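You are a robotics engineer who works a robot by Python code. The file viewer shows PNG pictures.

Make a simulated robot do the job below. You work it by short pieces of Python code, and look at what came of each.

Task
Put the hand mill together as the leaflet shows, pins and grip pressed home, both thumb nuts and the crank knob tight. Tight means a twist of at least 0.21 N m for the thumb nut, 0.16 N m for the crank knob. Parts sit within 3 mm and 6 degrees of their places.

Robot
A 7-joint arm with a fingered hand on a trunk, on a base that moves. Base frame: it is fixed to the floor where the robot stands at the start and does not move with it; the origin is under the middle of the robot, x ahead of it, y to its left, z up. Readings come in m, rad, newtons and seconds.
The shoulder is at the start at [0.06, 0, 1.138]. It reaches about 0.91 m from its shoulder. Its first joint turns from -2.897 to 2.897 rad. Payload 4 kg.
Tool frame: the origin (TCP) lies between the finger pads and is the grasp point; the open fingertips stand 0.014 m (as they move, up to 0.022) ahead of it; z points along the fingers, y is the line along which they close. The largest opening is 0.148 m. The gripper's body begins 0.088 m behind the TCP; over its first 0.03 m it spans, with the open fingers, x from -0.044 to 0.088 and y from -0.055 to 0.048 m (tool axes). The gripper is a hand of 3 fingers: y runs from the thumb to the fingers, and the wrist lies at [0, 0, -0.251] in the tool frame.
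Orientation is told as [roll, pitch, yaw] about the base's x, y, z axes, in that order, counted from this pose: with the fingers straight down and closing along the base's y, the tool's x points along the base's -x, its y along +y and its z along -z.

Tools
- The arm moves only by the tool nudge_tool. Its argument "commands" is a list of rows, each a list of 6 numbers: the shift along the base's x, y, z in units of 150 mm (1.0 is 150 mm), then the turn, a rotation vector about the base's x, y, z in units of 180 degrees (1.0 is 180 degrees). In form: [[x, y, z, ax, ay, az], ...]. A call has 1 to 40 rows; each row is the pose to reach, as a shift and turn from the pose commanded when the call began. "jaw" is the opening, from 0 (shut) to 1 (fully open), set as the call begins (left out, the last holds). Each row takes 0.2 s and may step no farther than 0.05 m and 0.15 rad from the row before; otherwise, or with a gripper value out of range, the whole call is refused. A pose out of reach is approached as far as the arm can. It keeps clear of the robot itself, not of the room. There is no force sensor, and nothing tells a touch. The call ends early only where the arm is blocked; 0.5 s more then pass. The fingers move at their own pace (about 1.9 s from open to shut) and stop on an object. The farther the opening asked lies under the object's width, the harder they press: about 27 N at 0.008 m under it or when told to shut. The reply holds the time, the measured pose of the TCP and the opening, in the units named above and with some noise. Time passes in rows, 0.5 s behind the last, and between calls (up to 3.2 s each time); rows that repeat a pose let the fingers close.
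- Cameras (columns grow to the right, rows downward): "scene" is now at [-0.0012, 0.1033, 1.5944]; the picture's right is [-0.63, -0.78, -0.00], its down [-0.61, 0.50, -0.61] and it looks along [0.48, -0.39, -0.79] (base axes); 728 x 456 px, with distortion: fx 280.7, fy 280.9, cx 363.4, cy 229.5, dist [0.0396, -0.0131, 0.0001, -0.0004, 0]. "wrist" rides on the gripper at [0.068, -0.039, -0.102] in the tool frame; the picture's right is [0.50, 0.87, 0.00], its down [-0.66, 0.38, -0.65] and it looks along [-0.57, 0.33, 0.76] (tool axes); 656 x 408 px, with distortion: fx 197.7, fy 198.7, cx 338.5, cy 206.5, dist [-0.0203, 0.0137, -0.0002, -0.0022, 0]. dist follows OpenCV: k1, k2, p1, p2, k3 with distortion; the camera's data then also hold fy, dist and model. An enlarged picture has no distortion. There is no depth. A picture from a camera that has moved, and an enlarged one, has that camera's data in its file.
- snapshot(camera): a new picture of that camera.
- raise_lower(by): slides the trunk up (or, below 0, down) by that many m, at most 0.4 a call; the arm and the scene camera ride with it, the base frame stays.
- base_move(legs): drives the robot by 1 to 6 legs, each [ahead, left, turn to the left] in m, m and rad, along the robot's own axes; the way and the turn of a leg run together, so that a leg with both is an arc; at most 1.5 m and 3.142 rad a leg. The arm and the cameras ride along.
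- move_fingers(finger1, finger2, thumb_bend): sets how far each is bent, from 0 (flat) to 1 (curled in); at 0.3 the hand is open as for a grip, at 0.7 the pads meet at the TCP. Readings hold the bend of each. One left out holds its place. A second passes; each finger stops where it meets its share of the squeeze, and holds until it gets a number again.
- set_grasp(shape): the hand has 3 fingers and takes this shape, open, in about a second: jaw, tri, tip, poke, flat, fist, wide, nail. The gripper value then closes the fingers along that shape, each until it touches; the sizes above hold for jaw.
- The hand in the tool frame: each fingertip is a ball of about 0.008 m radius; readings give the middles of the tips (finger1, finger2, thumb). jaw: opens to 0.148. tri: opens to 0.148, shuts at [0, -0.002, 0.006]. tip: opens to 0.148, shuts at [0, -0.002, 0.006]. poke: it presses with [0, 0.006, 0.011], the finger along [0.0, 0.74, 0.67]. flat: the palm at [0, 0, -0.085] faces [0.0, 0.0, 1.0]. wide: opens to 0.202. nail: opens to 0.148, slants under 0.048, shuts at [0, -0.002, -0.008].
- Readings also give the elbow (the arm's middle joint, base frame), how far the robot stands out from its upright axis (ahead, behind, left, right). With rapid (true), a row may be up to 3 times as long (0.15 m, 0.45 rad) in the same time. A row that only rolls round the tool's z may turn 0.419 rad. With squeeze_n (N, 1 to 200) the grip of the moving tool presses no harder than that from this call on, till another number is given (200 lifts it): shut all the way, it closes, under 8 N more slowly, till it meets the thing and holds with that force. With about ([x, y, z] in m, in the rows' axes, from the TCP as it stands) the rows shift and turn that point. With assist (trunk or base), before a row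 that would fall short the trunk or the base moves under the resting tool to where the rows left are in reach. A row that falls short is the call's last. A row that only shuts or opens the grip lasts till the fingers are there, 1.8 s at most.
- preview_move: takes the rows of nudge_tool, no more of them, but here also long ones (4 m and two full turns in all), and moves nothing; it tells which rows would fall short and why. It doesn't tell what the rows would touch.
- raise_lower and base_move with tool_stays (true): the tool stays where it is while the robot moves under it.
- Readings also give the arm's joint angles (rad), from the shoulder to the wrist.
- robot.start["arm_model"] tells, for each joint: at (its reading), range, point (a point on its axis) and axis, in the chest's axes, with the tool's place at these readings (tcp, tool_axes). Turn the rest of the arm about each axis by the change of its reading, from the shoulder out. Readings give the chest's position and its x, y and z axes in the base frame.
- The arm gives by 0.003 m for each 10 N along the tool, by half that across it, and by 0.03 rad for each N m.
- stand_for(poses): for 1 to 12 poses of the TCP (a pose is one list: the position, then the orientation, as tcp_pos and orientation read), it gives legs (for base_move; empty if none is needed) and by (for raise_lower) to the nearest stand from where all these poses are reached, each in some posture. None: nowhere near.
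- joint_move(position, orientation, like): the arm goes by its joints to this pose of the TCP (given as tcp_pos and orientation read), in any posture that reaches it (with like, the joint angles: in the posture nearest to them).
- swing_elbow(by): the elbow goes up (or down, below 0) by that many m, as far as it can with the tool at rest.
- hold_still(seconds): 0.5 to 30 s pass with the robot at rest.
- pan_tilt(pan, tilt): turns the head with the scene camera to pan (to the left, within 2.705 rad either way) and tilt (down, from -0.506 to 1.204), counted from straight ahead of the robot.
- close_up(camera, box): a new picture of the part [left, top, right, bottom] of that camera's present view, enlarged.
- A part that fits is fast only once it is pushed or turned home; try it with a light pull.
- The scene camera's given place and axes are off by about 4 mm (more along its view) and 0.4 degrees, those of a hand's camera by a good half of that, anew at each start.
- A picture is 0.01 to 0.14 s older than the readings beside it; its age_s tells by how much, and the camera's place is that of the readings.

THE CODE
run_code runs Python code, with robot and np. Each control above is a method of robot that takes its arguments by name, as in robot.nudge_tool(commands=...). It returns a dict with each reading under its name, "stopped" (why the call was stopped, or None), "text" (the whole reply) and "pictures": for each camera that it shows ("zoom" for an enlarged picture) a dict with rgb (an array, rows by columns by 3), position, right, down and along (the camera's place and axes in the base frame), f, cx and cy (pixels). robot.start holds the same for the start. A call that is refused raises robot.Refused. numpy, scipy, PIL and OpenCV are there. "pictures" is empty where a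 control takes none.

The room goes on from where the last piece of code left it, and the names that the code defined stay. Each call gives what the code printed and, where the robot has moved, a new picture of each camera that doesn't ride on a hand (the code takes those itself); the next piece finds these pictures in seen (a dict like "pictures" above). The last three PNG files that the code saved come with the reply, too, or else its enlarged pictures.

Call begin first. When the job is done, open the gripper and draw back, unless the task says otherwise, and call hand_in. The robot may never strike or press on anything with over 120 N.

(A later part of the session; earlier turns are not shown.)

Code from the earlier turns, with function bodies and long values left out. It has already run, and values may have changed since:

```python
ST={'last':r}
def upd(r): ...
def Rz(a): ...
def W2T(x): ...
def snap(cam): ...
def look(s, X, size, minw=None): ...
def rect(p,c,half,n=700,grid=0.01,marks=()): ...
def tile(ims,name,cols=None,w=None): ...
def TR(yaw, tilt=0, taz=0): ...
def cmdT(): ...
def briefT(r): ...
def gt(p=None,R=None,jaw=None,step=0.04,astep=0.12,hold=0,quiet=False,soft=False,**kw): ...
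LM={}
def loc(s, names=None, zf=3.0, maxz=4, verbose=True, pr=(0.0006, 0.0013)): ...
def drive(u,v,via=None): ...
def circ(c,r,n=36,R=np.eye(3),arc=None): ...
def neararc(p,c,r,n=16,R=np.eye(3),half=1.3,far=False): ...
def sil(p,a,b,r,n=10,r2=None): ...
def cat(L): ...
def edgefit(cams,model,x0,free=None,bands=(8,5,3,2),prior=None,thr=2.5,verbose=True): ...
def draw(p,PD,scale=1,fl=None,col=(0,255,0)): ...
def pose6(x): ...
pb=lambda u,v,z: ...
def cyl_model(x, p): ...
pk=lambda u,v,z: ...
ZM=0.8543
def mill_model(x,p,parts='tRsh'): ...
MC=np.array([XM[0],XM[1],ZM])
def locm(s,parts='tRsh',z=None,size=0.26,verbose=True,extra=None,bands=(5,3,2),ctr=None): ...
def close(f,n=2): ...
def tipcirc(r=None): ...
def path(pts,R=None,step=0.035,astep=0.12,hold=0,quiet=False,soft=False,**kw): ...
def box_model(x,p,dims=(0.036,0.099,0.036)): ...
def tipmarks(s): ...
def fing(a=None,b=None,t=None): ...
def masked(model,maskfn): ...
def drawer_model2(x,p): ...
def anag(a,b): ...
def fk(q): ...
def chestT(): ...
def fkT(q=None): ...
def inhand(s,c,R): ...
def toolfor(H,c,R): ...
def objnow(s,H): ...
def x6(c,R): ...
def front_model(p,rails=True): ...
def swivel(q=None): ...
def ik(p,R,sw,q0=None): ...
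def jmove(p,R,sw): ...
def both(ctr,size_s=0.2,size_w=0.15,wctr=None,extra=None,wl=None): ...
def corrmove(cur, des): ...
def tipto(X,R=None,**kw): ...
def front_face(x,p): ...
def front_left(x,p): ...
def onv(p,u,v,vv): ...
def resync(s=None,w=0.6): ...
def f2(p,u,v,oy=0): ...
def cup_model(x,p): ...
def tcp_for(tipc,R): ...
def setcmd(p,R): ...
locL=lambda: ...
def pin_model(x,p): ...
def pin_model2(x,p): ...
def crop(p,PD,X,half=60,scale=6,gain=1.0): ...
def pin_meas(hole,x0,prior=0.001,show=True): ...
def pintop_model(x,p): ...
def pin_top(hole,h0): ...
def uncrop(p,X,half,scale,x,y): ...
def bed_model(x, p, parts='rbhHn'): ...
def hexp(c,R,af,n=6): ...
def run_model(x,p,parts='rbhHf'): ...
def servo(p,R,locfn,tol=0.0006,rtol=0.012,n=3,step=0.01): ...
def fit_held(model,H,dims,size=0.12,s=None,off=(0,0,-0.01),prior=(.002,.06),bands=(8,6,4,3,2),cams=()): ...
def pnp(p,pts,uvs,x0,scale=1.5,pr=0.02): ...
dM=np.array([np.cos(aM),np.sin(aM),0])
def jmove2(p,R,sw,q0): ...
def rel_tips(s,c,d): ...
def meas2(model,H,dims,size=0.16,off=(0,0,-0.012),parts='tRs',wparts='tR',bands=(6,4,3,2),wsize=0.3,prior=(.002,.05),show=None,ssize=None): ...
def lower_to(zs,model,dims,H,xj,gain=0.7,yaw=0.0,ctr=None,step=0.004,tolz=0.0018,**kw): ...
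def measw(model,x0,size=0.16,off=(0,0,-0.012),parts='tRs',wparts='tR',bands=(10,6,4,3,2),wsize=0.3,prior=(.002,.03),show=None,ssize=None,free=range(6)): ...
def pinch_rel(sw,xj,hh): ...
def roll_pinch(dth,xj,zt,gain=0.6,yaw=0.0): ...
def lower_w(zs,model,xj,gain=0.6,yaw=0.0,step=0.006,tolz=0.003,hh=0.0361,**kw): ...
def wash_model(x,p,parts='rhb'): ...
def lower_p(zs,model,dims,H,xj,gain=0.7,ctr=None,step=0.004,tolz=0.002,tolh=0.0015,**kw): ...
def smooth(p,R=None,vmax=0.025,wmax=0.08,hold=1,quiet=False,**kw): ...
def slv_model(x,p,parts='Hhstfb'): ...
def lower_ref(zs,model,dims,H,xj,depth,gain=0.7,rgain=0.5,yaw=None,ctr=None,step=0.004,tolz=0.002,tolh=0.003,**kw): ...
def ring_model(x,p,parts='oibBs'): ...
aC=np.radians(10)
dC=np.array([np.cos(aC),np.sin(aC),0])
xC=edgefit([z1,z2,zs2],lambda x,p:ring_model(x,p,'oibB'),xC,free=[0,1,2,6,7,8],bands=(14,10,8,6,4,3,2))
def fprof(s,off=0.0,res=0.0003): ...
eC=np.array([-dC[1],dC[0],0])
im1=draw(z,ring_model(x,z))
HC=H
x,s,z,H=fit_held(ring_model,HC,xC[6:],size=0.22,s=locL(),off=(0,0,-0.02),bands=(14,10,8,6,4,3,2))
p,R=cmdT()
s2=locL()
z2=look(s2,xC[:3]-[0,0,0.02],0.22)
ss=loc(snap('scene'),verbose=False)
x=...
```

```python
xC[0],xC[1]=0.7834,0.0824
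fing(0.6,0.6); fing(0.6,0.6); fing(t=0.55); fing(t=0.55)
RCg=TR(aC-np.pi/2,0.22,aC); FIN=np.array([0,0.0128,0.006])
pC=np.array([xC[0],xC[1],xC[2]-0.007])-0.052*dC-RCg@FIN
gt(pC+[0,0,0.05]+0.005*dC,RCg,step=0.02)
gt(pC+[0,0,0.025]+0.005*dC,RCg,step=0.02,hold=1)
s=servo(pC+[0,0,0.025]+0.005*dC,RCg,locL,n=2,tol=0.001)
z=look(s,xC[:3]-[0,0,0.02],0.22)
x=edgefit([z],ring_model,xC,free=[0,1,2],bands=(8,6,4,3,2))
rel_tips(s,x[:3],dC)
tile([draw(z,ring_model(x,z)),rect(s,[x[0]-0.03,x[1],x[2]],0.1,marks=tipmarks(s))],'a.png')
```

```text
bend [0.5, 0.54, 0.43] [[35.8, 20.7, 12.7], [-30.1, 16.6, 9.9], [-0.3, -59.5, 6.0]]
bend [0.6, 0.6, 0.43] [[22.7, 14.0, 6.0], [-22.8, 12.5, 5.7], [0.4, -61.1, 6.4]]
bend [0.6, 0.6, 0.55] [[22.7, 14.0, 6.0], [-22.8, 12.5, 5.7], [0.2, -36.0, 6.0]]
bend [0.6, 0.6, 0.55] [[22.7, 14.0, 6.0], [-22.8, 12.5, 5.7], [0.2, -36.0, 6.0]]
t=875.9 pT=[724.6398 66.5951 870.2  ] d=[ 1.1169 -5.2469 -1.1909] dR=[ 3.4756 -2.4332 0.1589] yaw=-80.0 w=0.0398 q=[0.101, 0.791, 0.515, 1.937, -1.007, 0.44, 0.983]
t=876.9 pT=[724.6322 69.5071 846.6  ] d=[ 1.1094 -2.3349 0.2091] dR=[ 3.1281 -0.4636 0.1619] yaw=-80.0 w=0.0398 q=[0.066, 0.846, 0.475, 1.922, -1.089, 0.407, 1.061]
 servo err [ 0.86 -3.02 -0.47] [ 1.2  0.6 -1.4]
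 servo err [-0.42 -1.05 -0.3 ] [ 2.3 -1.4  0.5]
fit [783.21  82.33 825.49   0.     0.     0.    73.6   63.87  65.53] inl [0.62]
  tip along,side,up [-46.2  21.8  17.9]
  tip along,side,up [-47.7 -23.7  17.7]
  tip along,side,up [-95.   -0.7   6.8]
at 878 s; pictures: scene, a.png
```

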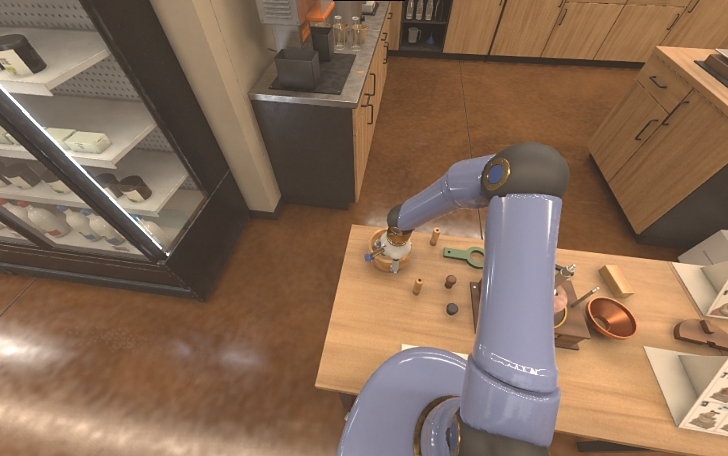

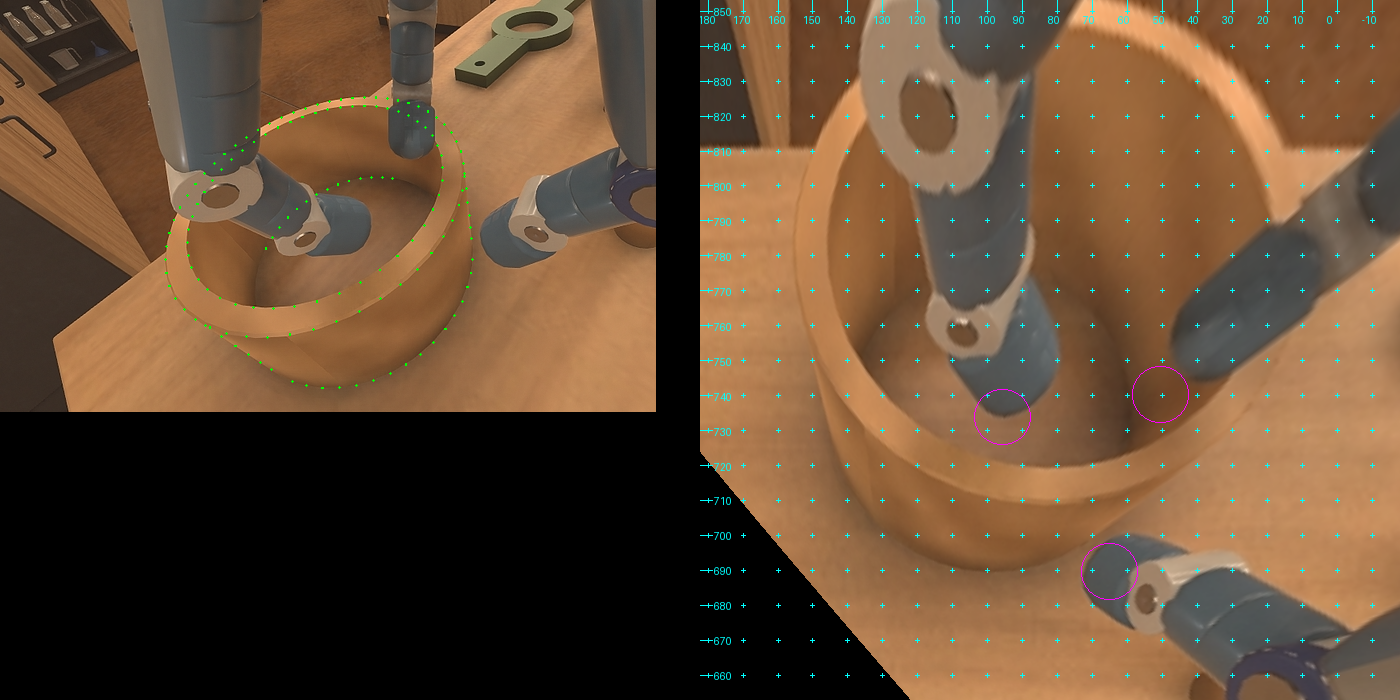

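```python
gt(pC+0.005*dC-[0,0,0.0005],RCg,step=0.008,hold=1,squeeze_n=22)
gt(pC+0.0012*dC-[0,0,0.0005],RCg,step=0.002,hold=1)
s=locL(); z=look(s,xC[:3]-[0,0,0.02],0.22)
x=edgefit([z],ring_model,x,free=[0,1,2],bands=(8,6,4,3,2)); rel_tips(s,x[:3],dC)
fing(t=0.62); fing(t=0.8)
upd(robot.hold_still(seconds=0.8)); print(ST['last']['bend'],ST['last']['fingertips'],briefT(ST['last']))
s=locL(); z=look(s,xC[:3]-[0,0,0.02],0.22)
x=edgefit([z],ring_model,x,free=range(5),bands=(12,8,6,4,3,2),prior=[.003]*3+[.03]*3+[1]*3)
rel_tips(s,x[:3],dC); HC=inhand(s,*pose6(x)); im1=draw(z,ring_model(x,z),1.5)
tile([im1],'a.png')
```

```text
t=878.9 pT=[723.2886 73.803 822.5  ] d=[-0.2342 1.961  1.6091] dR=[ 1.1585 -0.8111 0.1629] yaw=-80.0 w=0.0398 q=[0.002, 0.894, 0.407, 1.902, -1.138, 0.356, 1.129]
t=879.7 pT=[719.9535 72.7367 821.8  ] d=[0.173 1.5545 0.9091] dR=[ 3.4756 -2.4332 0.1589] yaw=-80.0 w=0.0398 q=[-0.009, 0.885, 0.394, 1.918, -1.147, 0.344, 1.147]
fit [783.02  83.02 825.83   0.     0.     0.    73.6   63.87  65.53] inl [0.57]
  tip along,side,up [-49.1  25.   -6.5]
  tip along,side,up [-51.  -21.2  -6.9]
  tip along,side,up [-98.2   1.9 -17.8]
bend [0.6, 0.6, 0.62] [[23.4, 14.3, 5.9], [-22.8, 12.5, 5.7], [-0.3, -22.5, 6.4]]
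bend [0.62, 0.6, 0.68] [[19.4, 11.0, 5.7], [-21.9, 14.7, 7.6], [-0.4, -8.4, 3.5]]
[0.63, 0.6, 0.68] [[0.0194, 0.0125, 0.0056], [-0.0223, 0.0149, 0.0073], [-0.0004, -0.0084, 0.0035]] t=882.6 pT=[719.6376 72.7496 821.9  ] d=[-0.143  1.5674 1.0091] dR=[ 5.5628 3.0092 -0.8306] yaw=-80.1 w=0.0132 q=[-0.002, 0.887, 0.401, 1.916, -1.141, 0.347, 1.138]
fit [786.86  84.03 825.96  -0.83  -5.86   0.    73.6   63.87  65.53] inl [0.6]
  tip along,side,up [-55.9  21.4  -6.7]
  tip along,side,up [-53.1 -20.3  -8.1]
  tip along,side,up [-76.7   1.6  -9.4]
at 883 s; pictures: scene, a.png
```

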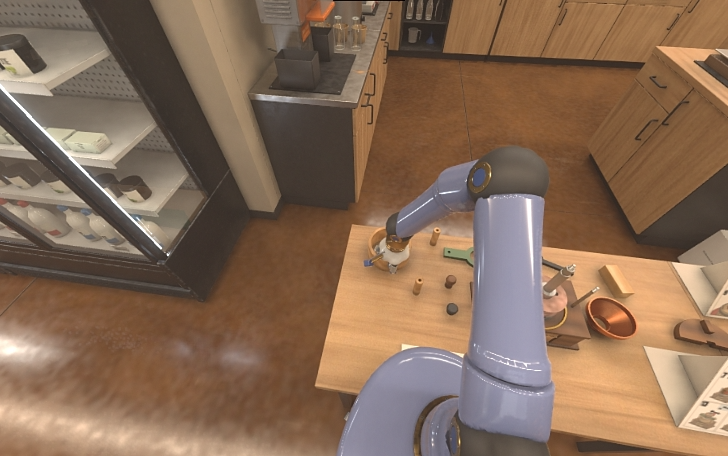

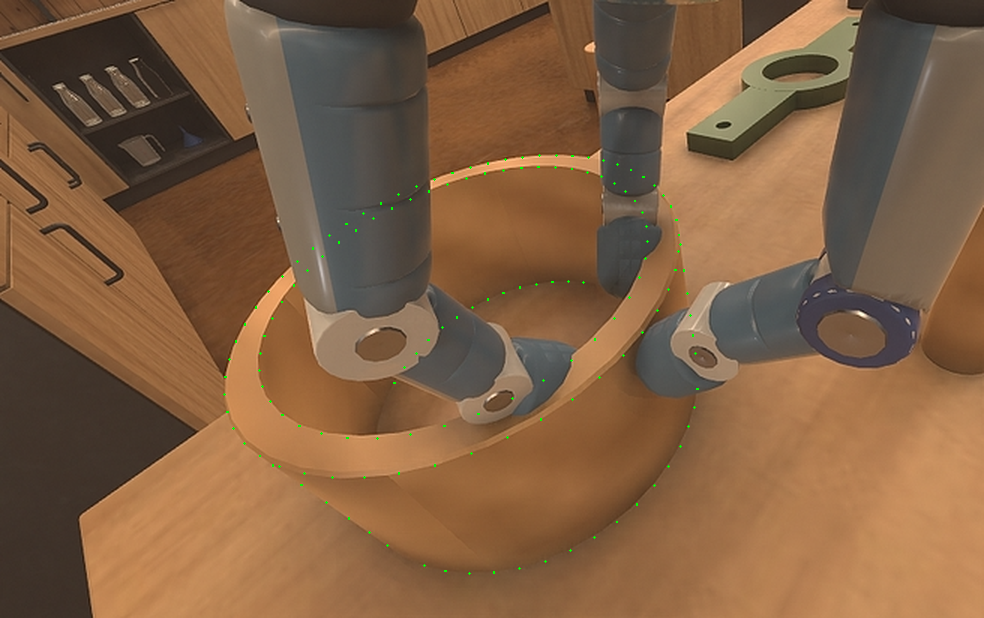

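```python
for k in range(3):
    p,R=cmdT(); gt(p+[0,0,0.007],R,step=0.003,hold=1,quiet=True)
    x,s,z,H=fit_held(ring_model,HC,xC[6:],size=0.22,s=locL(),off=(0,0,-0.02),bands=(14,10,8,6,4,3,2))
    print(H[0]*1000,ST['last']['fingertips']); rel_tips(s,x[:3],dC); HC=H
tile([draw(z,ring_model(x,z),1.5)],'a.png')
```

```text
fit [788.22  80.45 830.7   -4.63  14.36  -2.55  73.6   63.87  65.53] inl [0.56]
[-3.5239 68.5986 11.7733] [[0.0194, 0.0125, 0.0056], [-0.0227, 0.015, 0.0068], [-0.0004, -0.0084, 0.0035]]
  tip along,side,up [-56.1  23.   -6. ]
  tip along,side,up [-53.4 -19.1  -6.7]
  tip along,side,up [-77.    3.2  -8.5]
fit [788.72  81.93 839.27  -6.03  14.39  -3.35  73.6   63.87  65.53] inl [0.59]
[-3.5373 68.5342 11.8121] [[0.0194, 0.0125, 0.0056], [-0.0227, 0.015, 0.0068], [-0.0004, -0.0084, 0.0035]]
  tip along,side,up [-56.1  23.   -5.9]
  tip along,side,up [-53.4 -19.1  -6.6]
  tip along,side,up [-76.9   3.2  -8.4]
fit [787.78  83.25 846.2   -4.27  12.23  -8.79  73.6   63.87  65.53] inl [0.58]
[-3.5488 68.6045 11.7295] [[0.0194, 0.0125, 0.0056], [-0.0231, 0.0125, 0.0067], [-0.0004, -0.0084, 0.0035]]
  tip along,side,up [-56.1  23.   -6.1]
  tip along,side,up [-55.9 -19.5  -7.3]
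  tip along,side,up [-77.    3.3  -8.6]
at 886 s; pictures: scene, a.png
```

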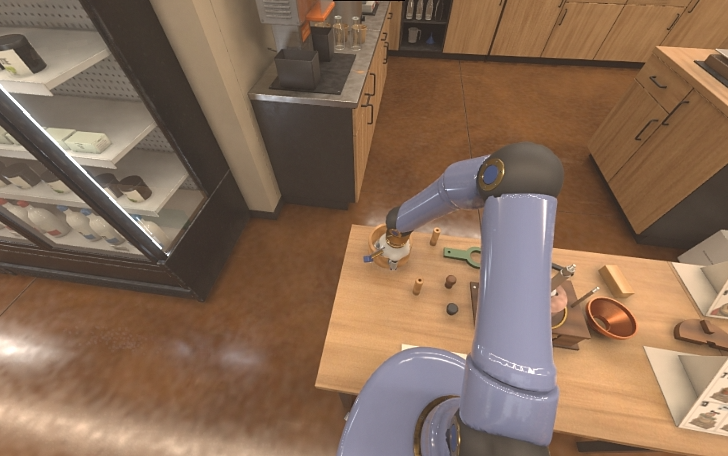

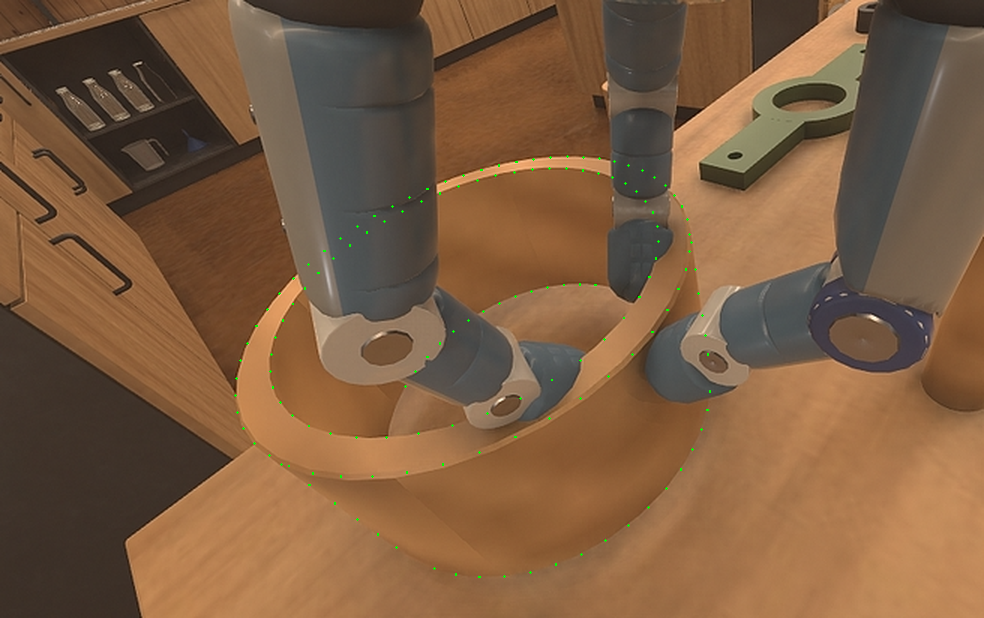

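```python
c,Rc=objnow(s,HC); yawC=x6(c,Rc)[5]
p1,R1=toolfor(HC,[0.78,0.06,1.135],Rz(yawC)); smooth(p1,R1,vmax=0.035)
x,s,z,H=fit_held(ring_model,HC,xC[6:],size=0.22,off=(0,0,-0.02)); print(H[0]*1000); assert np.linalg.norm(H[0]-HC[0])<0.003
drive(0.06,-0.20)
x,s,z,H=fit_held(ring_model,HC,xC[6:],size=0.22,off=(0,0,-0.02)); print(H[0]*1000); assert np.linalg.norm(H[0]-HC[0])<0.003
HC=H
yawC2=yawC+np.radians(12)
pO,RO=toolfor(HC,[MC[0],MC[1],1.135],Rz(yawC2)); smooth(pO,RO,vmax=0.035)
upd(robot.pan_tilt(pan=-0.3,tilt=0.8))
KC=dict(size=0.22,off=(0,0,-0.02),wparts='tR',bands=(10,6,4,3,2),show='a.png',ssize=0.26,prior=(0.002,0.03))
xj,HC,sw,ss=meas2(ring_model,HC,xC[6:],**KC)
```

```text
t=889.1 pT=[ 709.5778  53.5066 1132.  ] d=[-1.379  1.9806 1.2417] dR=[-3.5578 1.9958 1.228 ] yaw=-80.0 w=0.0131 q=[0.572, 0.346, 1.059, 1.794, -0.429, 0.981, 0.461]
fit [ 778.95   61.44 1135.1    -2.23    5.25   -8.75   73.6    63.87   65.53] inl [0.58]
[-3.94   68.4732 12.0583]
robot [ 0.0587 -0.2035  1.1537] head 0.007394392017109064 None t=890.8 pT=[ 569.4734 -69.4524 1132.  ] d=[0. 0. 0.] dR=[0. 0. 0.] yaw=-79.6 w=0.0131 q=[0.574, 0.347, 1.058, 1.796, -0.431, 0.979, 0.459]
fit [ 636.34  -60.78 1134.53   -5.87   -3.79   -1.61   73.6    63.87   65.53] inl [0.65]
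[-3.8102 68.067  12.4002]
t=893.9 pT=[ 564.0515 -356.1939 1131.7  ] d=[-0.8873 -0.1191 0.1078] dR=[ 1.2815 1.5769 -1.1617] yaw=-68.2 w=0.013 q=[1.295, 0.461, 1.133, 1.723, -0.319, 1.042, -0.478]
wrist [  -1.3   -0.2 1134.5   -1.3    3.   197.5] joint [  -1.3   -0.1 1134.5   -1.     3.2  197.4] inhand [-3.9 68.1 12.6]
at 895 s; pictures: scene, a.png
```

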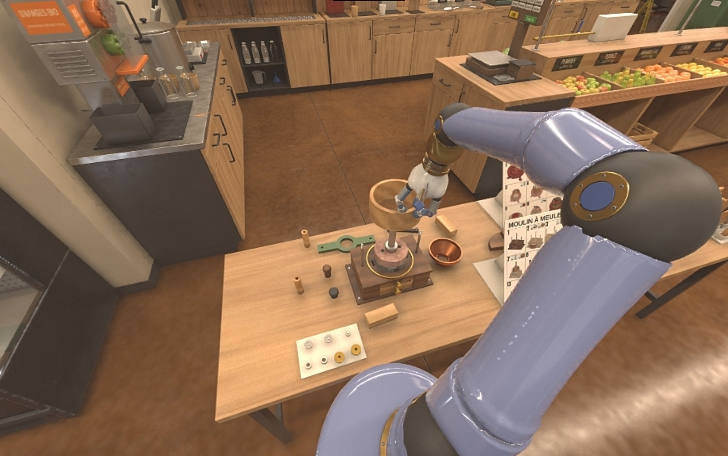

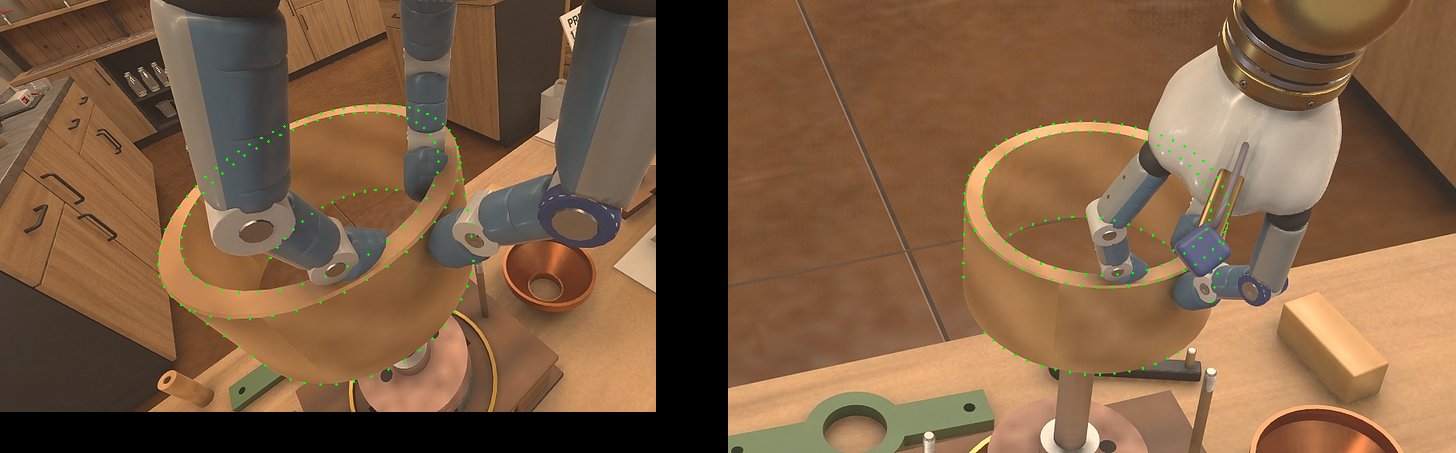

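```python
xj,HC=lower_ref([1.08,1.02,0.985,0.955,0.938,0.930,0.9265,0.9235],ring_model,xC[6:],HC,xj,0.0655,yaw=None,rgain=0.5,gain=0.7,step=0.012,tolz=0.003,**KC)
print(W2T(ST['last']['elbow']))
```

```text
wrist [   0.6    0.4 1079.2   -1.9    7.6  198. ] joint [   0.7    0.4 1079.2   -2.1    6.3  198. ] inhand [-3.9 68.  12.9]
   want 1080.0 d [-0.3  1.3 -0.1] mouth off [0.3 0.3]
wrist [   0.6   -0.5 1020.3   -3.1   -2.5  199.1] joint [   0.9   -0.5 1020.4   -1.1   -1.8  199.2] inhand [-3.9 68.  12.8]
   want 1020.0 d [0.  0.2 1.2] mouth off [ 1.  -0.5]
wrist [ -0.9  -0.7 982.5  -3.3   3.1 199.7] joint [ -0.8  -0.7 982.4  -2.6   2.3 200. ] inhand [-3.9 68.  13.1]
   want 985.0 d [-0.2 -0.4 -1.9] mouth off [-1.  -0.8]
wrist [  0.9   0.2 955.8  -5.3   2.3 198.9] joint [  1.1   0.1 956.   -1.2   3.8 198.8] inhand [-3.9 68.  13.2]
   want 955.0 d [-0.   0.3 -0.8] mouth off [ 0.8 -0. ]
wrist [  0.1  -0.2 938.9  -8.5   3.6 200.2] joint [  0.2  -0.2 938.9  -5.9   1.9 200.5] inhand [-3.9 68.  13.4]
   want 938.0 d [ 0.4 -1.  -0.2] mouth off [ 0.  -0.6]
wrist [ -0.7   1.  929.2  -4.2  -3.5 200. ] joint [ -0.6   1.  929.2  -4.8  -4.1 200.5] inhand [-3.9 67.9 13.3]
   want 930.0 d [-1.2  1.6 -1.1] mouth off [-0.4  0.7]
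wrist [  0.2   0.1 926.9  -4.6  -4.2 200.3] joint [  0.2   0.  927.   -2.8  -6.  200.4] inhand [-3.9 67.9 13.3]
   want 926.5 d [ 0.4  0.9 -0.8] mouth off [ 0.6 -0.2]
wrist [  1.9  -0.  923.  -19.7  24.2 199.4] joint [  1.5  -0.1 923.2 -21.6  25.  171.3] inhand [-4.6 70.2 14.7]
   want 923.5 d [ 0.7 -0.1  0.9] mouth off [-0.2 -1.5]
[ 0.2687 -0.4001  1.3852]
at 903 s; pictures: scene, a.png
```

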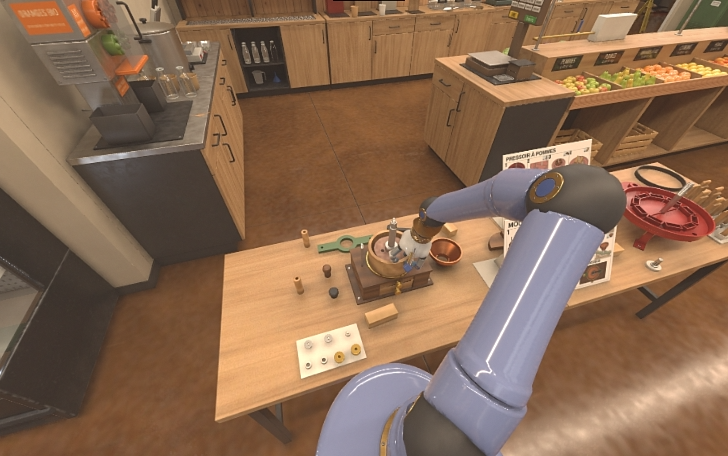

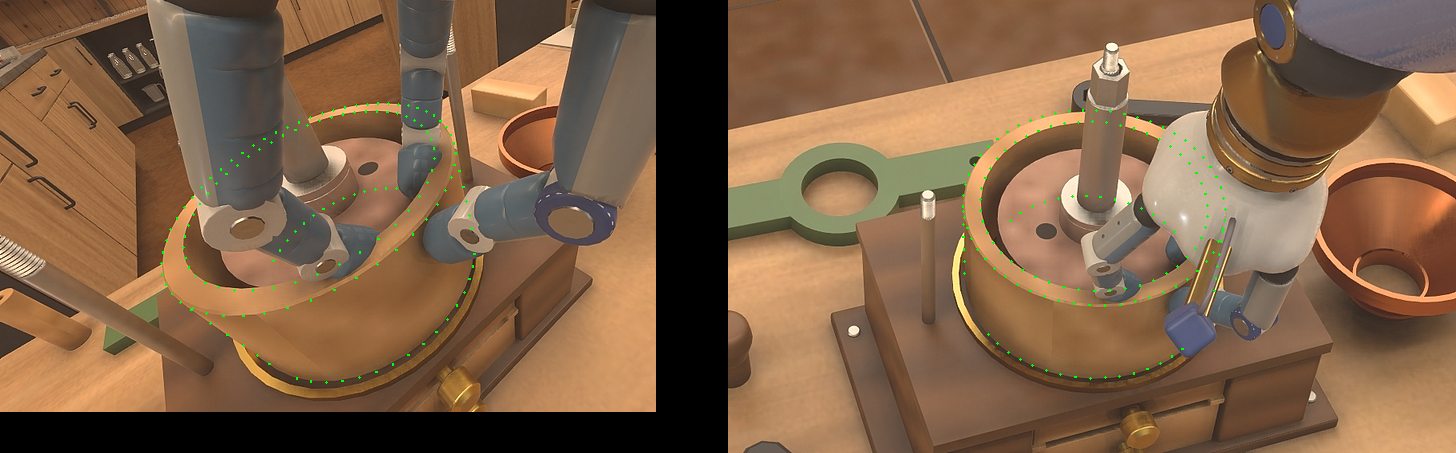

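```python
fing(t=0.55)
p,R=cmdT(); gt(p+[0,0,0.003]+0.003*dM,R,step=0.003,quiet=True)
p,R=cmdT(); gt(p+[0,0,0.045],R,step=0.01,hold=1)
x0=np.r_[MC[0],MC[1],0.921,0,0,0,xC[6:]]
xRing,_,sw,ss=measw(lambda x,p:ring_model(x,p,'oibs'),x0,size=0.22,off=(0,0,-0.02),bands=(8,5,3,2),ssize=0.24,show='a.png')
zw=look(sw,MC+[-0.07,0,0],0.1); zs=look(ss,MC+[-0.05,0.02,0],0.12)
tile([draw(zw,np.zeros((0,3))),zs],'b.png')
```

```text
bend [0.59, 0.6, 0.55] [[21.6, 18.5, 4.8], [-22.8, 13.7, 5.2], [-0.4, -31.2, 3.1]]
t=906.5 pT=[ 567.3015 -354.1113 970.2  ] d=[-0.3044 0.5578 0.6539] dR=[-1.6259 1.1308 -2.1891] yaw=-68.3 w=0.039 q=[1.11, 0.681, 0.88, 1.922, -0.564, 0.649, -0.332]
joint [ -2.1   0.1 920.4  -0.3  -3.8   0.1] inhand [-4.5 52.  62. ]
at 906 s; pictures: scene, a.png, b.png
```

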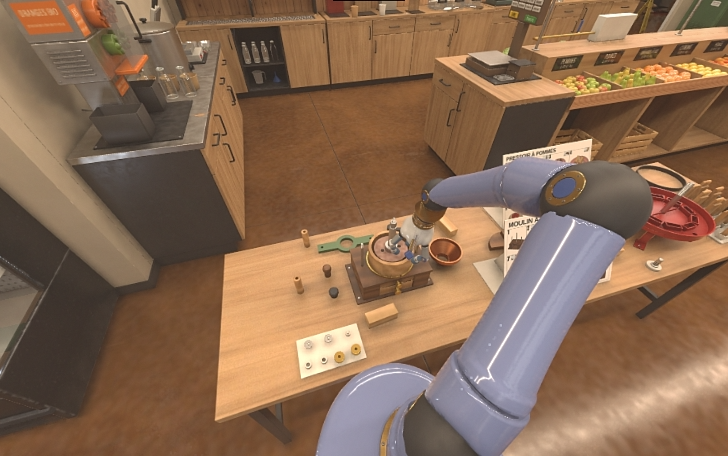

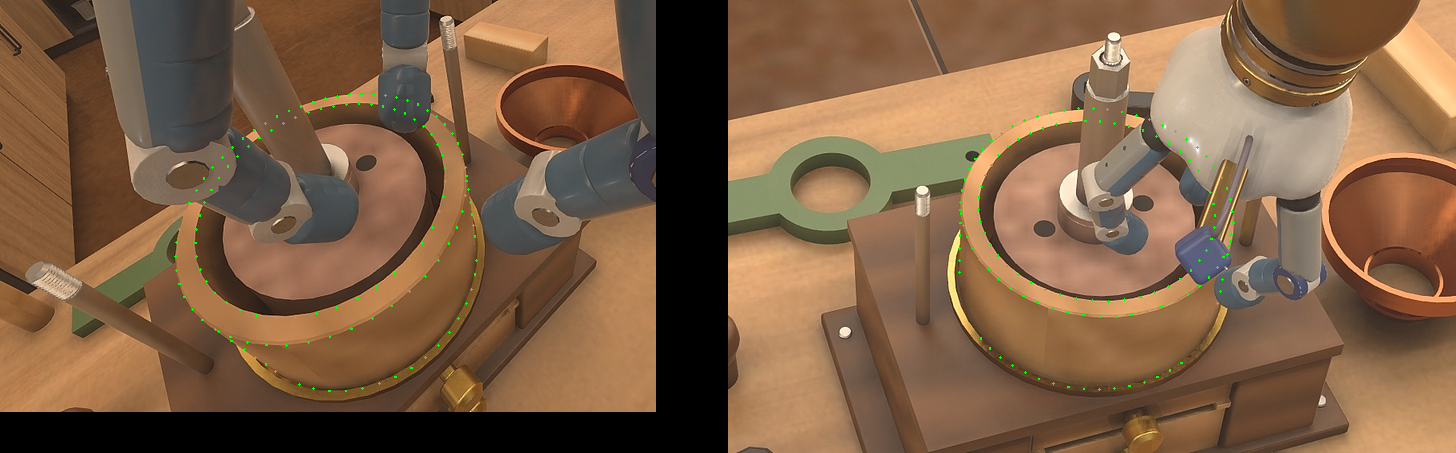

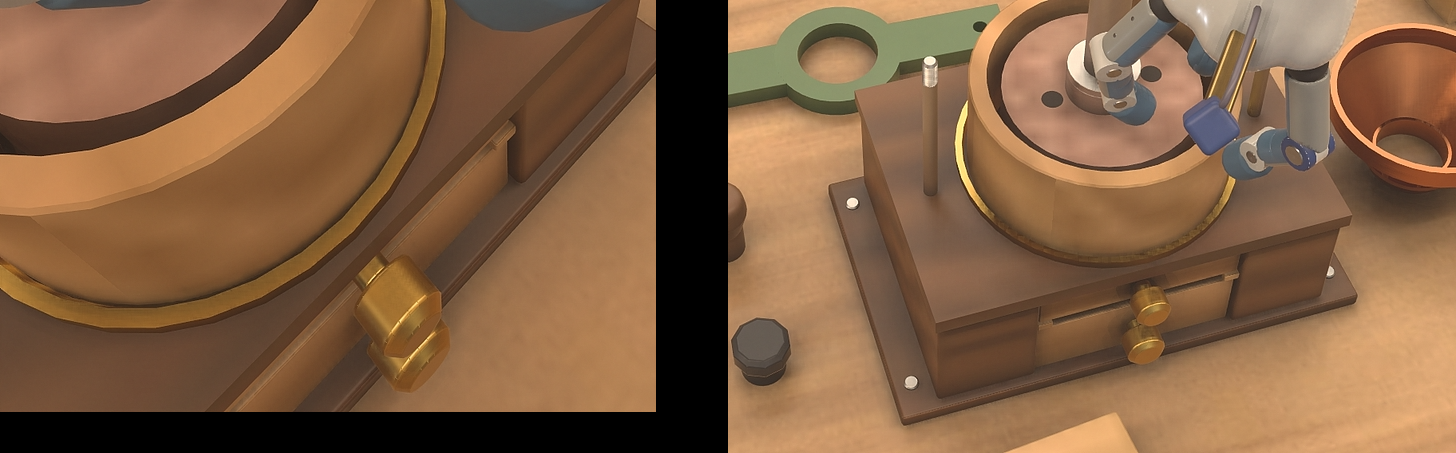

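```python
p,R=cmdT(); gt(p+[-0.02,0,0.11],R,step=0.03)
SP=np.array([0.6544,-0.0197,0.8388]); RP_=TR(np.radians(-60))
path([([0.55,-0.22,1.08],RP_),([0.63,-0.05,1.0],RP_),(SP+[0,0,0.045],RP_)],step=0.04,hold=1,jaw=0.045/0.148,squeeze_n=10)
upd(robot.pan_tilt(pan=0.0,tilt=0.85))
def tube_model(x,p,parts='rhtb'):
    c,R=pose6(x);r,rh,L_=x[6:9];a=R[:,2];L=[]
    if 'r' in parts: L.append(circ(c,r,28,R))
    if 'h' in parts: L.append(circ(c,rh,16,R))
    if 't' in parts: L.append(sil(p,c-a*0.002,c-a*L_,r,14))
    if 'b' in parts: L.append(neararc(p,c-a*L_,r,12,R,1.0))
    return cat(L)
s1=locL(); z1=look(s1,SP-[0,0,0.03],0.10)
ss=loc(snap('scene'),verbose=False); zs=look(ss,SP-[0,0,0.04],0.13)
x0=np.r_[SP,0,0,0,0.012,0.0047,0.079]
xP=edgefit([z1,zs],tube_model,x0,free=[0,1,2,6,7,8],bands=(10,8,6,4,3,2),prior=[.001]*3+[1]*3+[.003]*3)
print(ST['last']['fingertips'],ST['last']['shape'])
tile([draw(z,tube_model(xP,z)) for z in (z1,zs)],'a.png')
```

```text
t=907.6 pT=[ 546.7768 -352.9559 1079.6  ] d=[-0.8291 1.7132 0.0539] dR=[-1.6259 1.1308 -2.1891] yaw=-68.3 w=0.039 q=[1.333, 0.483, 1.121, 1.88, -0.356, 0.883, -0.466]
t=911.0 pT=[657.1158 -18.9778 883.5  ] d=[ 2.7158 0.7222 -0.3  ] dR=[-0.6028 -4.9635 -1.8964] yaw=-60.1 w=0.0451 q=[0.093, 1.1, 0.735, 1.309, -0.78, 1.023, 0.255]
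fit [654.48 -19.55 838.85   0.     0.     0.    11.9    4.6   80.4 ] inl [0.88, 0.88]
[[0.0256, 0.015, 0.0068], [-0.0257, 0.0145, 0.0064], [0.0002, -0.0295, 0.006]] jaw
at 912 s; pictures: scene, a.png
```

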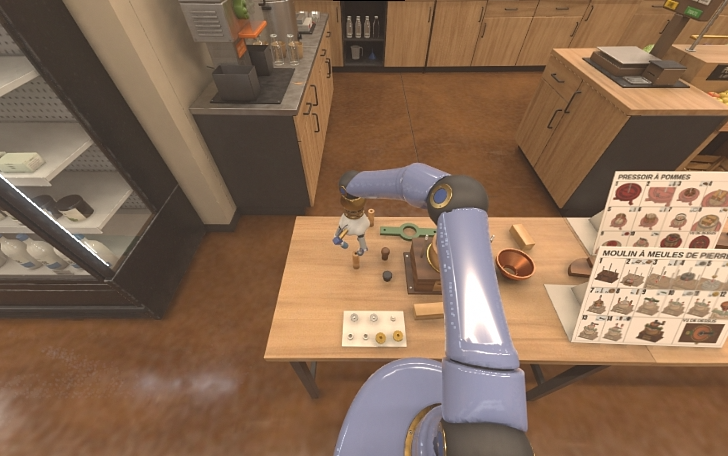

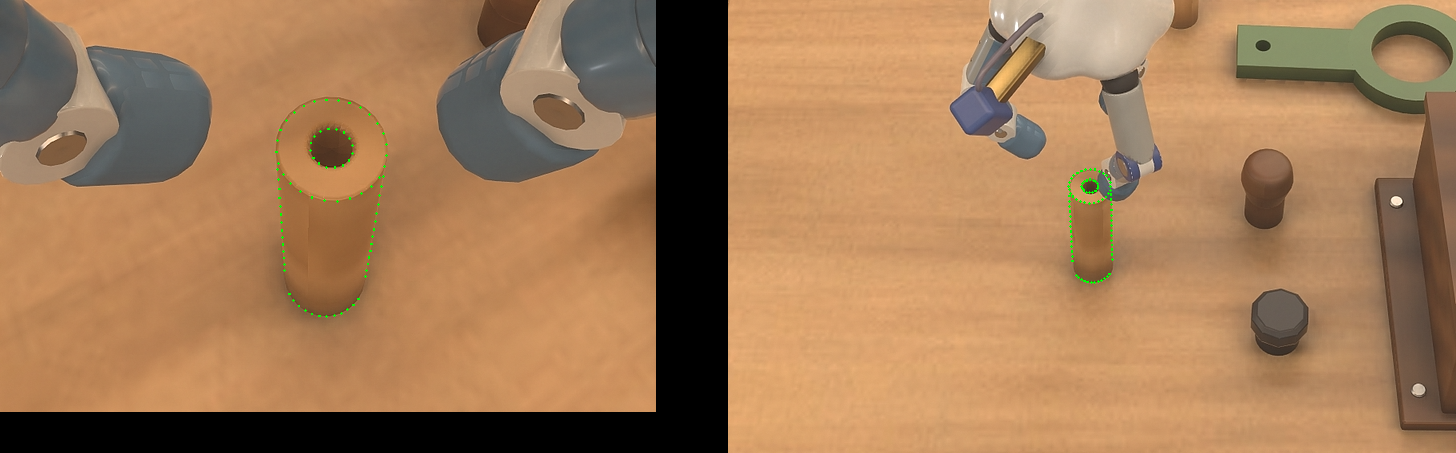

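```python
xP[8]=0.0792
def pick_centric(model,x0,ztip,R,wopen,force,size,off,up=0.02,lift=0.015,bands=(8,6,4,3,2),locfn=locL,free=range(6),prior=(.002,.04),drop=()):
    p=np.array([x0[0],x0[1],ztip+0.006])
    gt(p+[0,0,up],R,jaw=wopen/0.148,hold=1,step=0.02,quiet=True)
    servo(p+[0,0,up],R,locfn,n=2,tol=0.0008)
    gt(p,R,step=0.007,hold=1,quiet=True)
    s=servo(p,R,locfn,n=3)
    close(force,n=3)
    for k in drop: LM.pop(k,None)
    s=locfn(); z=look(s,x0[:3]+np.array(off),size)
    x=edgefit([z],model,x0,free=free,bands=bands,prior=[prior[0]]*3+[prior[1]]*3+[1]*(len(x0)-6))
    H=inhand(s,*pose6(x)); im1=draw(z,model(x,z))
    pc,Rc=cmdT(); gt(pc+[0,0,lift],Rc,step=0.004,hold=1,quiet=True)
    x,s,z,H=fit_held(model,H,x0[6:],size=size,s=locfn(),off=off,bands=bands,prior=prior); print('inhand',H[0]*1000)
    tile([im1,draw(z,model(x,z))],'b.png')
    return x,H
x,HP_=pick_centric(tube_model,xP,0.8298,RP_,0.04,10,0.10,(0,0,-0.03),drop=['sp2'])
```

```text
servo err [ 0.46 -0.05 -1.2 ] [-1.4 -5.1  1.7]
 servo err [-0.02  0.21  0.42] [-1.7 -6.  -0.6]
 servo err [0.01 1.31 1.37] [-1.  -4.8  0.5]
 servo err [ 0.58  0.34 -3.19] [-1.  -5.4 -1. ]
 servo err [-0.03 -0.86  0.41] [-1.8 -4.9 -0.2]
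closed w 0.0199 [[ 14.1   7.2   5.3]
 [-16.    7.7   5.6]
 [  0.1 -17.8   4.4]]
fit [654.77 -20.82 841.12  17.67  23.74  -0.06  11.9    4.6   79.2 ] inl [0.62]
fit [653.42 -21.4  856.36  11.77  24.76  -1.03  11.9    4.6   79.2 ] inl [0.58]
inhand [-0.7547  0.1769 -5.2137]
at 919 s; pictures: scene, b.png
```

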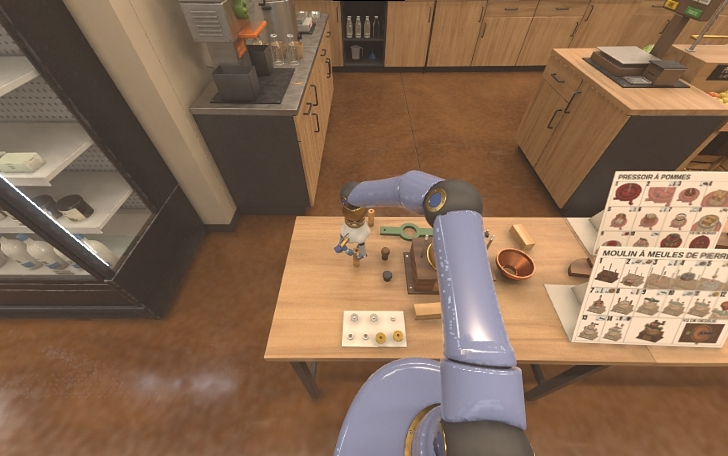

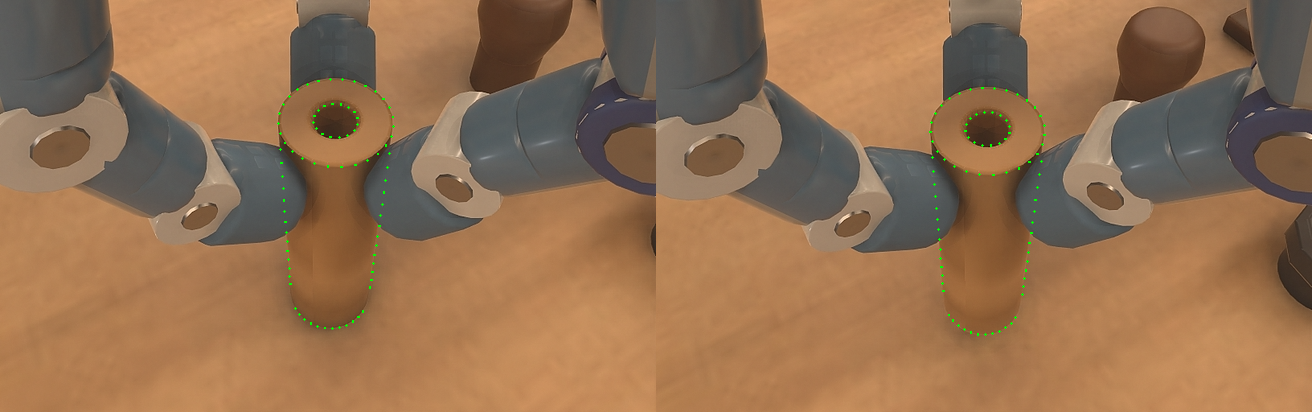

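```python
STL=np.array([MC[0],MC[1]+0.098,0.9645]); STR=np.array([MC[0],MC[1]-0.098,0.9645])
p1,R1=toolfor(HP_,[0.645,-0.06,1.07],Rz(x[5])); smooth(p1,R1,vmax=0.045)
x,s,z,HP_=fit_held(tube_model,HP_,xP[6:],size=0.10,off=(0,0,-0.03))
p1,R1=toolfor(HP_,[STL[0],STL[1],1.066],Rz(x[5])); smooth(p1,R1,vmax=0.035)
upd(robot.pan_tilt(pan=-0.2,tilt=0.8))
KP=dict(size=0.12,off=(0,0,-0.045),parts='tRS',wparts='tRS',bands=(8,6,4,3,2),show='a.png',ssize=0.15,prior=(0.002,0.04))
xj,HP_,sw,ss=meas2(tube_model,HP_,xP[6:],**KP)
def stud_model(x,p):
    c=np.array(x[:3]); return cat([sil(p,[c[0],c[1],ZM+0.004],[c[0],c[1],c[2]-0.02],0.004,20),sil(p,c-[0,0,0.017],c-[0,0,0.002],0.004,6),circ(c,0.003,10)])
zw=look(sw,STL-[0,0,0.04],0.13); zs=look(ss,STL-[0,0,0.05],0.13)
xs_=edgefit([zw,zs],stud_model,STL,bands=(4,3,2)); print((xs_-STL)*1000)
tile([draw(z,stud_model(xs_,z)) for z in (zw,zs)],'b.png')
```

```text
t=921.0 pT=[ 643.7683 -57.4874 1065.4  ] d=[-0.8541 2.0269 0.635 ] dR=[ 2.1988 -0.1969 1.6733] yaw=-59.9 w=0.0203 q=[0.243, 0.777, 0.869, 1.34, -0.621, 1.274, 0.134]
fit [ 645.2   -57.96 1069.5     2.91    1.42   -1.87   11.9     4.6    79.2 ] inl [0.63]
t=923.3 pT=[ 629.5702 -233.731 1062.  ] d=[0.0035 1.3395 0.9125] dR=[-0.8011 1.9148 4.3241] yaw=-59.8 w=0.0203 q=[0.66, 0.686, 0.902, 1.527, -0.592, 1.182, -0.168]
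wrist [  -1.5   98.2 1067.6   -4.7  -12.4   -0.7] joint [  -0.6   97.7 1066.3   -1.3   -6.2   -0.9] inhand [-1.   0.3 -5.3]
fit [ 630.37 -235.6   964.61] inl [0.79, 0.81]
[-0.1052  0.2258  0.1134]
at 924 s; pictures: scene, a.png, b.png
```

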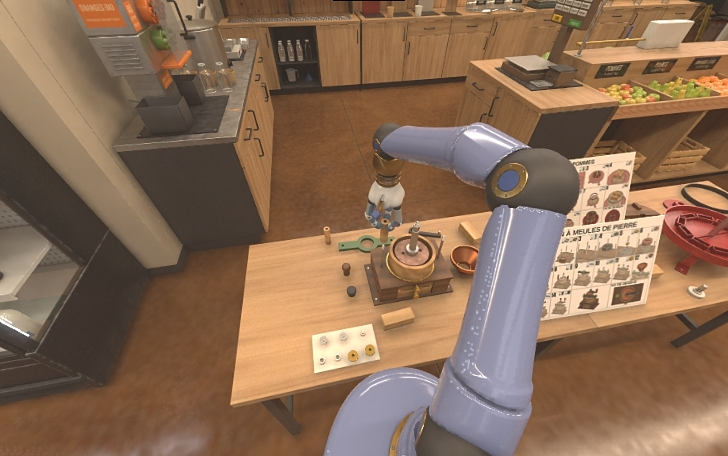

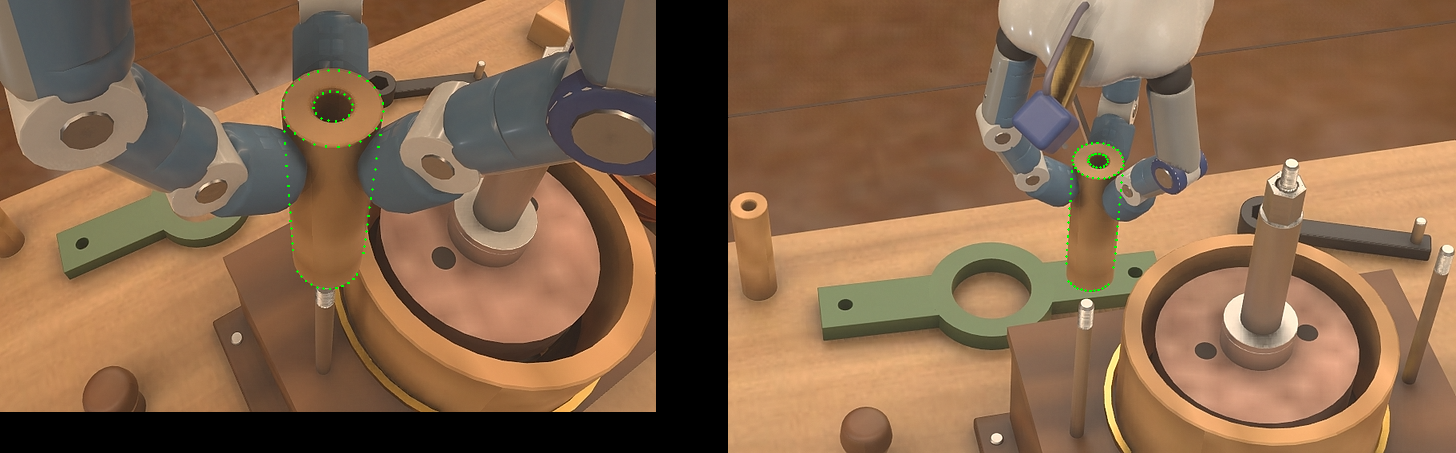

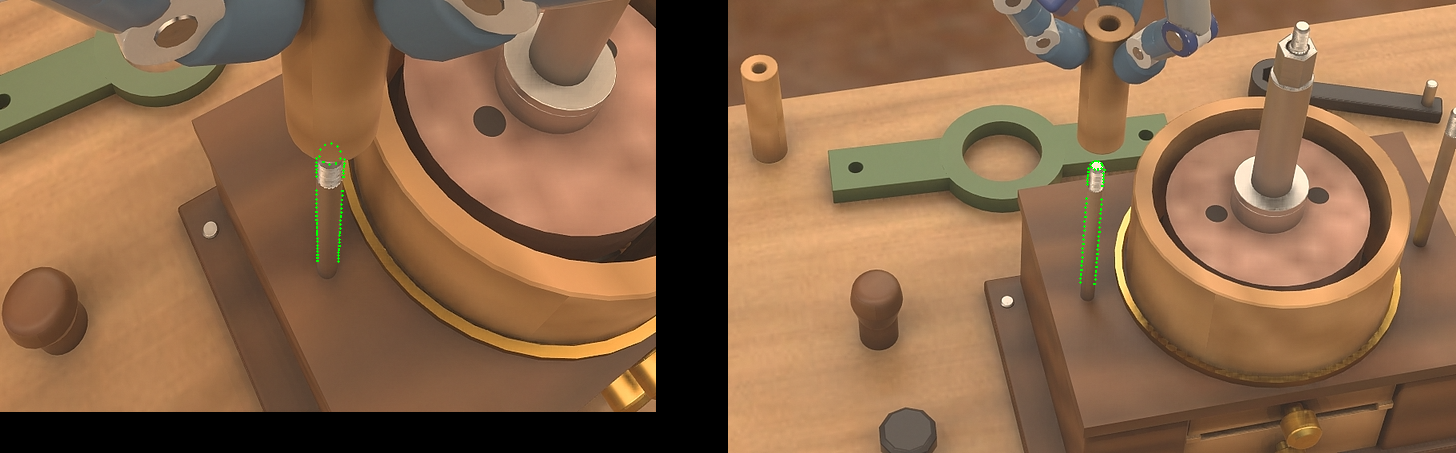

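```python
STL=np.array([0.6304,-0.2357,0.9645])
xj,HP_=lower_ref([1.055,1.049,1.0465,1.0445,1.0415,1.038,1.032],tube_model,xP[6:],HP_,xj,0.0792,ctr=STL,rgain=0.0,gain=0.7,tolz=0.0022,**KP)
```

```text
wrist [  -0.4   98.4 1057.    -5.9   -9.2   -1.2] joint [   0.5   97.5 1055.3   -0.8   -3.9   -1.1] inhand [-1.1  0.5 -5.1]
   want 1055.0 d [ 0.1 -0.4  2.6] mouth off [ 0.9 -0.7]
wrist [  -2.8   99.6 1050.1  -21.9  -23.5   -0.7] joint [  -1.3   98.6 1047.3  -18.1  -15.3   -1.1] inhand [-0.7  0.8 -5. ]
   want 1049.0 d [-2.4  0.6  2.7] mouth off [-0. -1.]
wrist [  -2.9  100.1 1048.6  -14.1  -34.    -1. ] joint [  -2.3   99.6 1047.7  -12.1  -29.8   -1.1] inhand [-0.6  0.5 -5.1]
   want 1046.5 d [-1.2 -1.1  1.4] mouth off [0.1 0.5]
wrist [  -2.5   99.8 1046.1  -12.6  -33.1   -0.6] joint [  -1.2   99.  1043.7   -9.3  -26.7   -0.6] inhand [-0.6  0.5 -5. ]
   want 1044.5 d [-1.8 -0.   1. ] mouth off [0.9 0.2]
wrist [  -2.8  100.4 1043.   -15.6  -34.8    0.9] joint [  -2.5  100.2 1042.6  -15.1  -31.9    0.8] inhand [-0.6  0.5 -5.1]
   want 1041.5 d [-1.1 -0.1  2.1] mouth off [0.1 0.9]
wrist [  -2.5   98.1 1038.4   -4.5  -31.5   -1. ] joint [  -2.1   97.7 1037.8   -3.   -28.    -1.1] inhand [-0.7  0.4 -5.1]
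   want 1038.0 d [-0.5 -1.5  1.8] mouth off [ 0.2 -0.6]
wrist [  -2.2   99.9 1033.5  -12.7  -32.2   -0.4] joint [  -1.2   99.3 1031.7  -11.2  -27.1   -0.3] inhand [-0.6  0.4 -5.1]
   want 1032.0 d [-0.6  0.4  1. ] mouth off [1.  0.3]
at 929 s; pictures: scene, a.png
```

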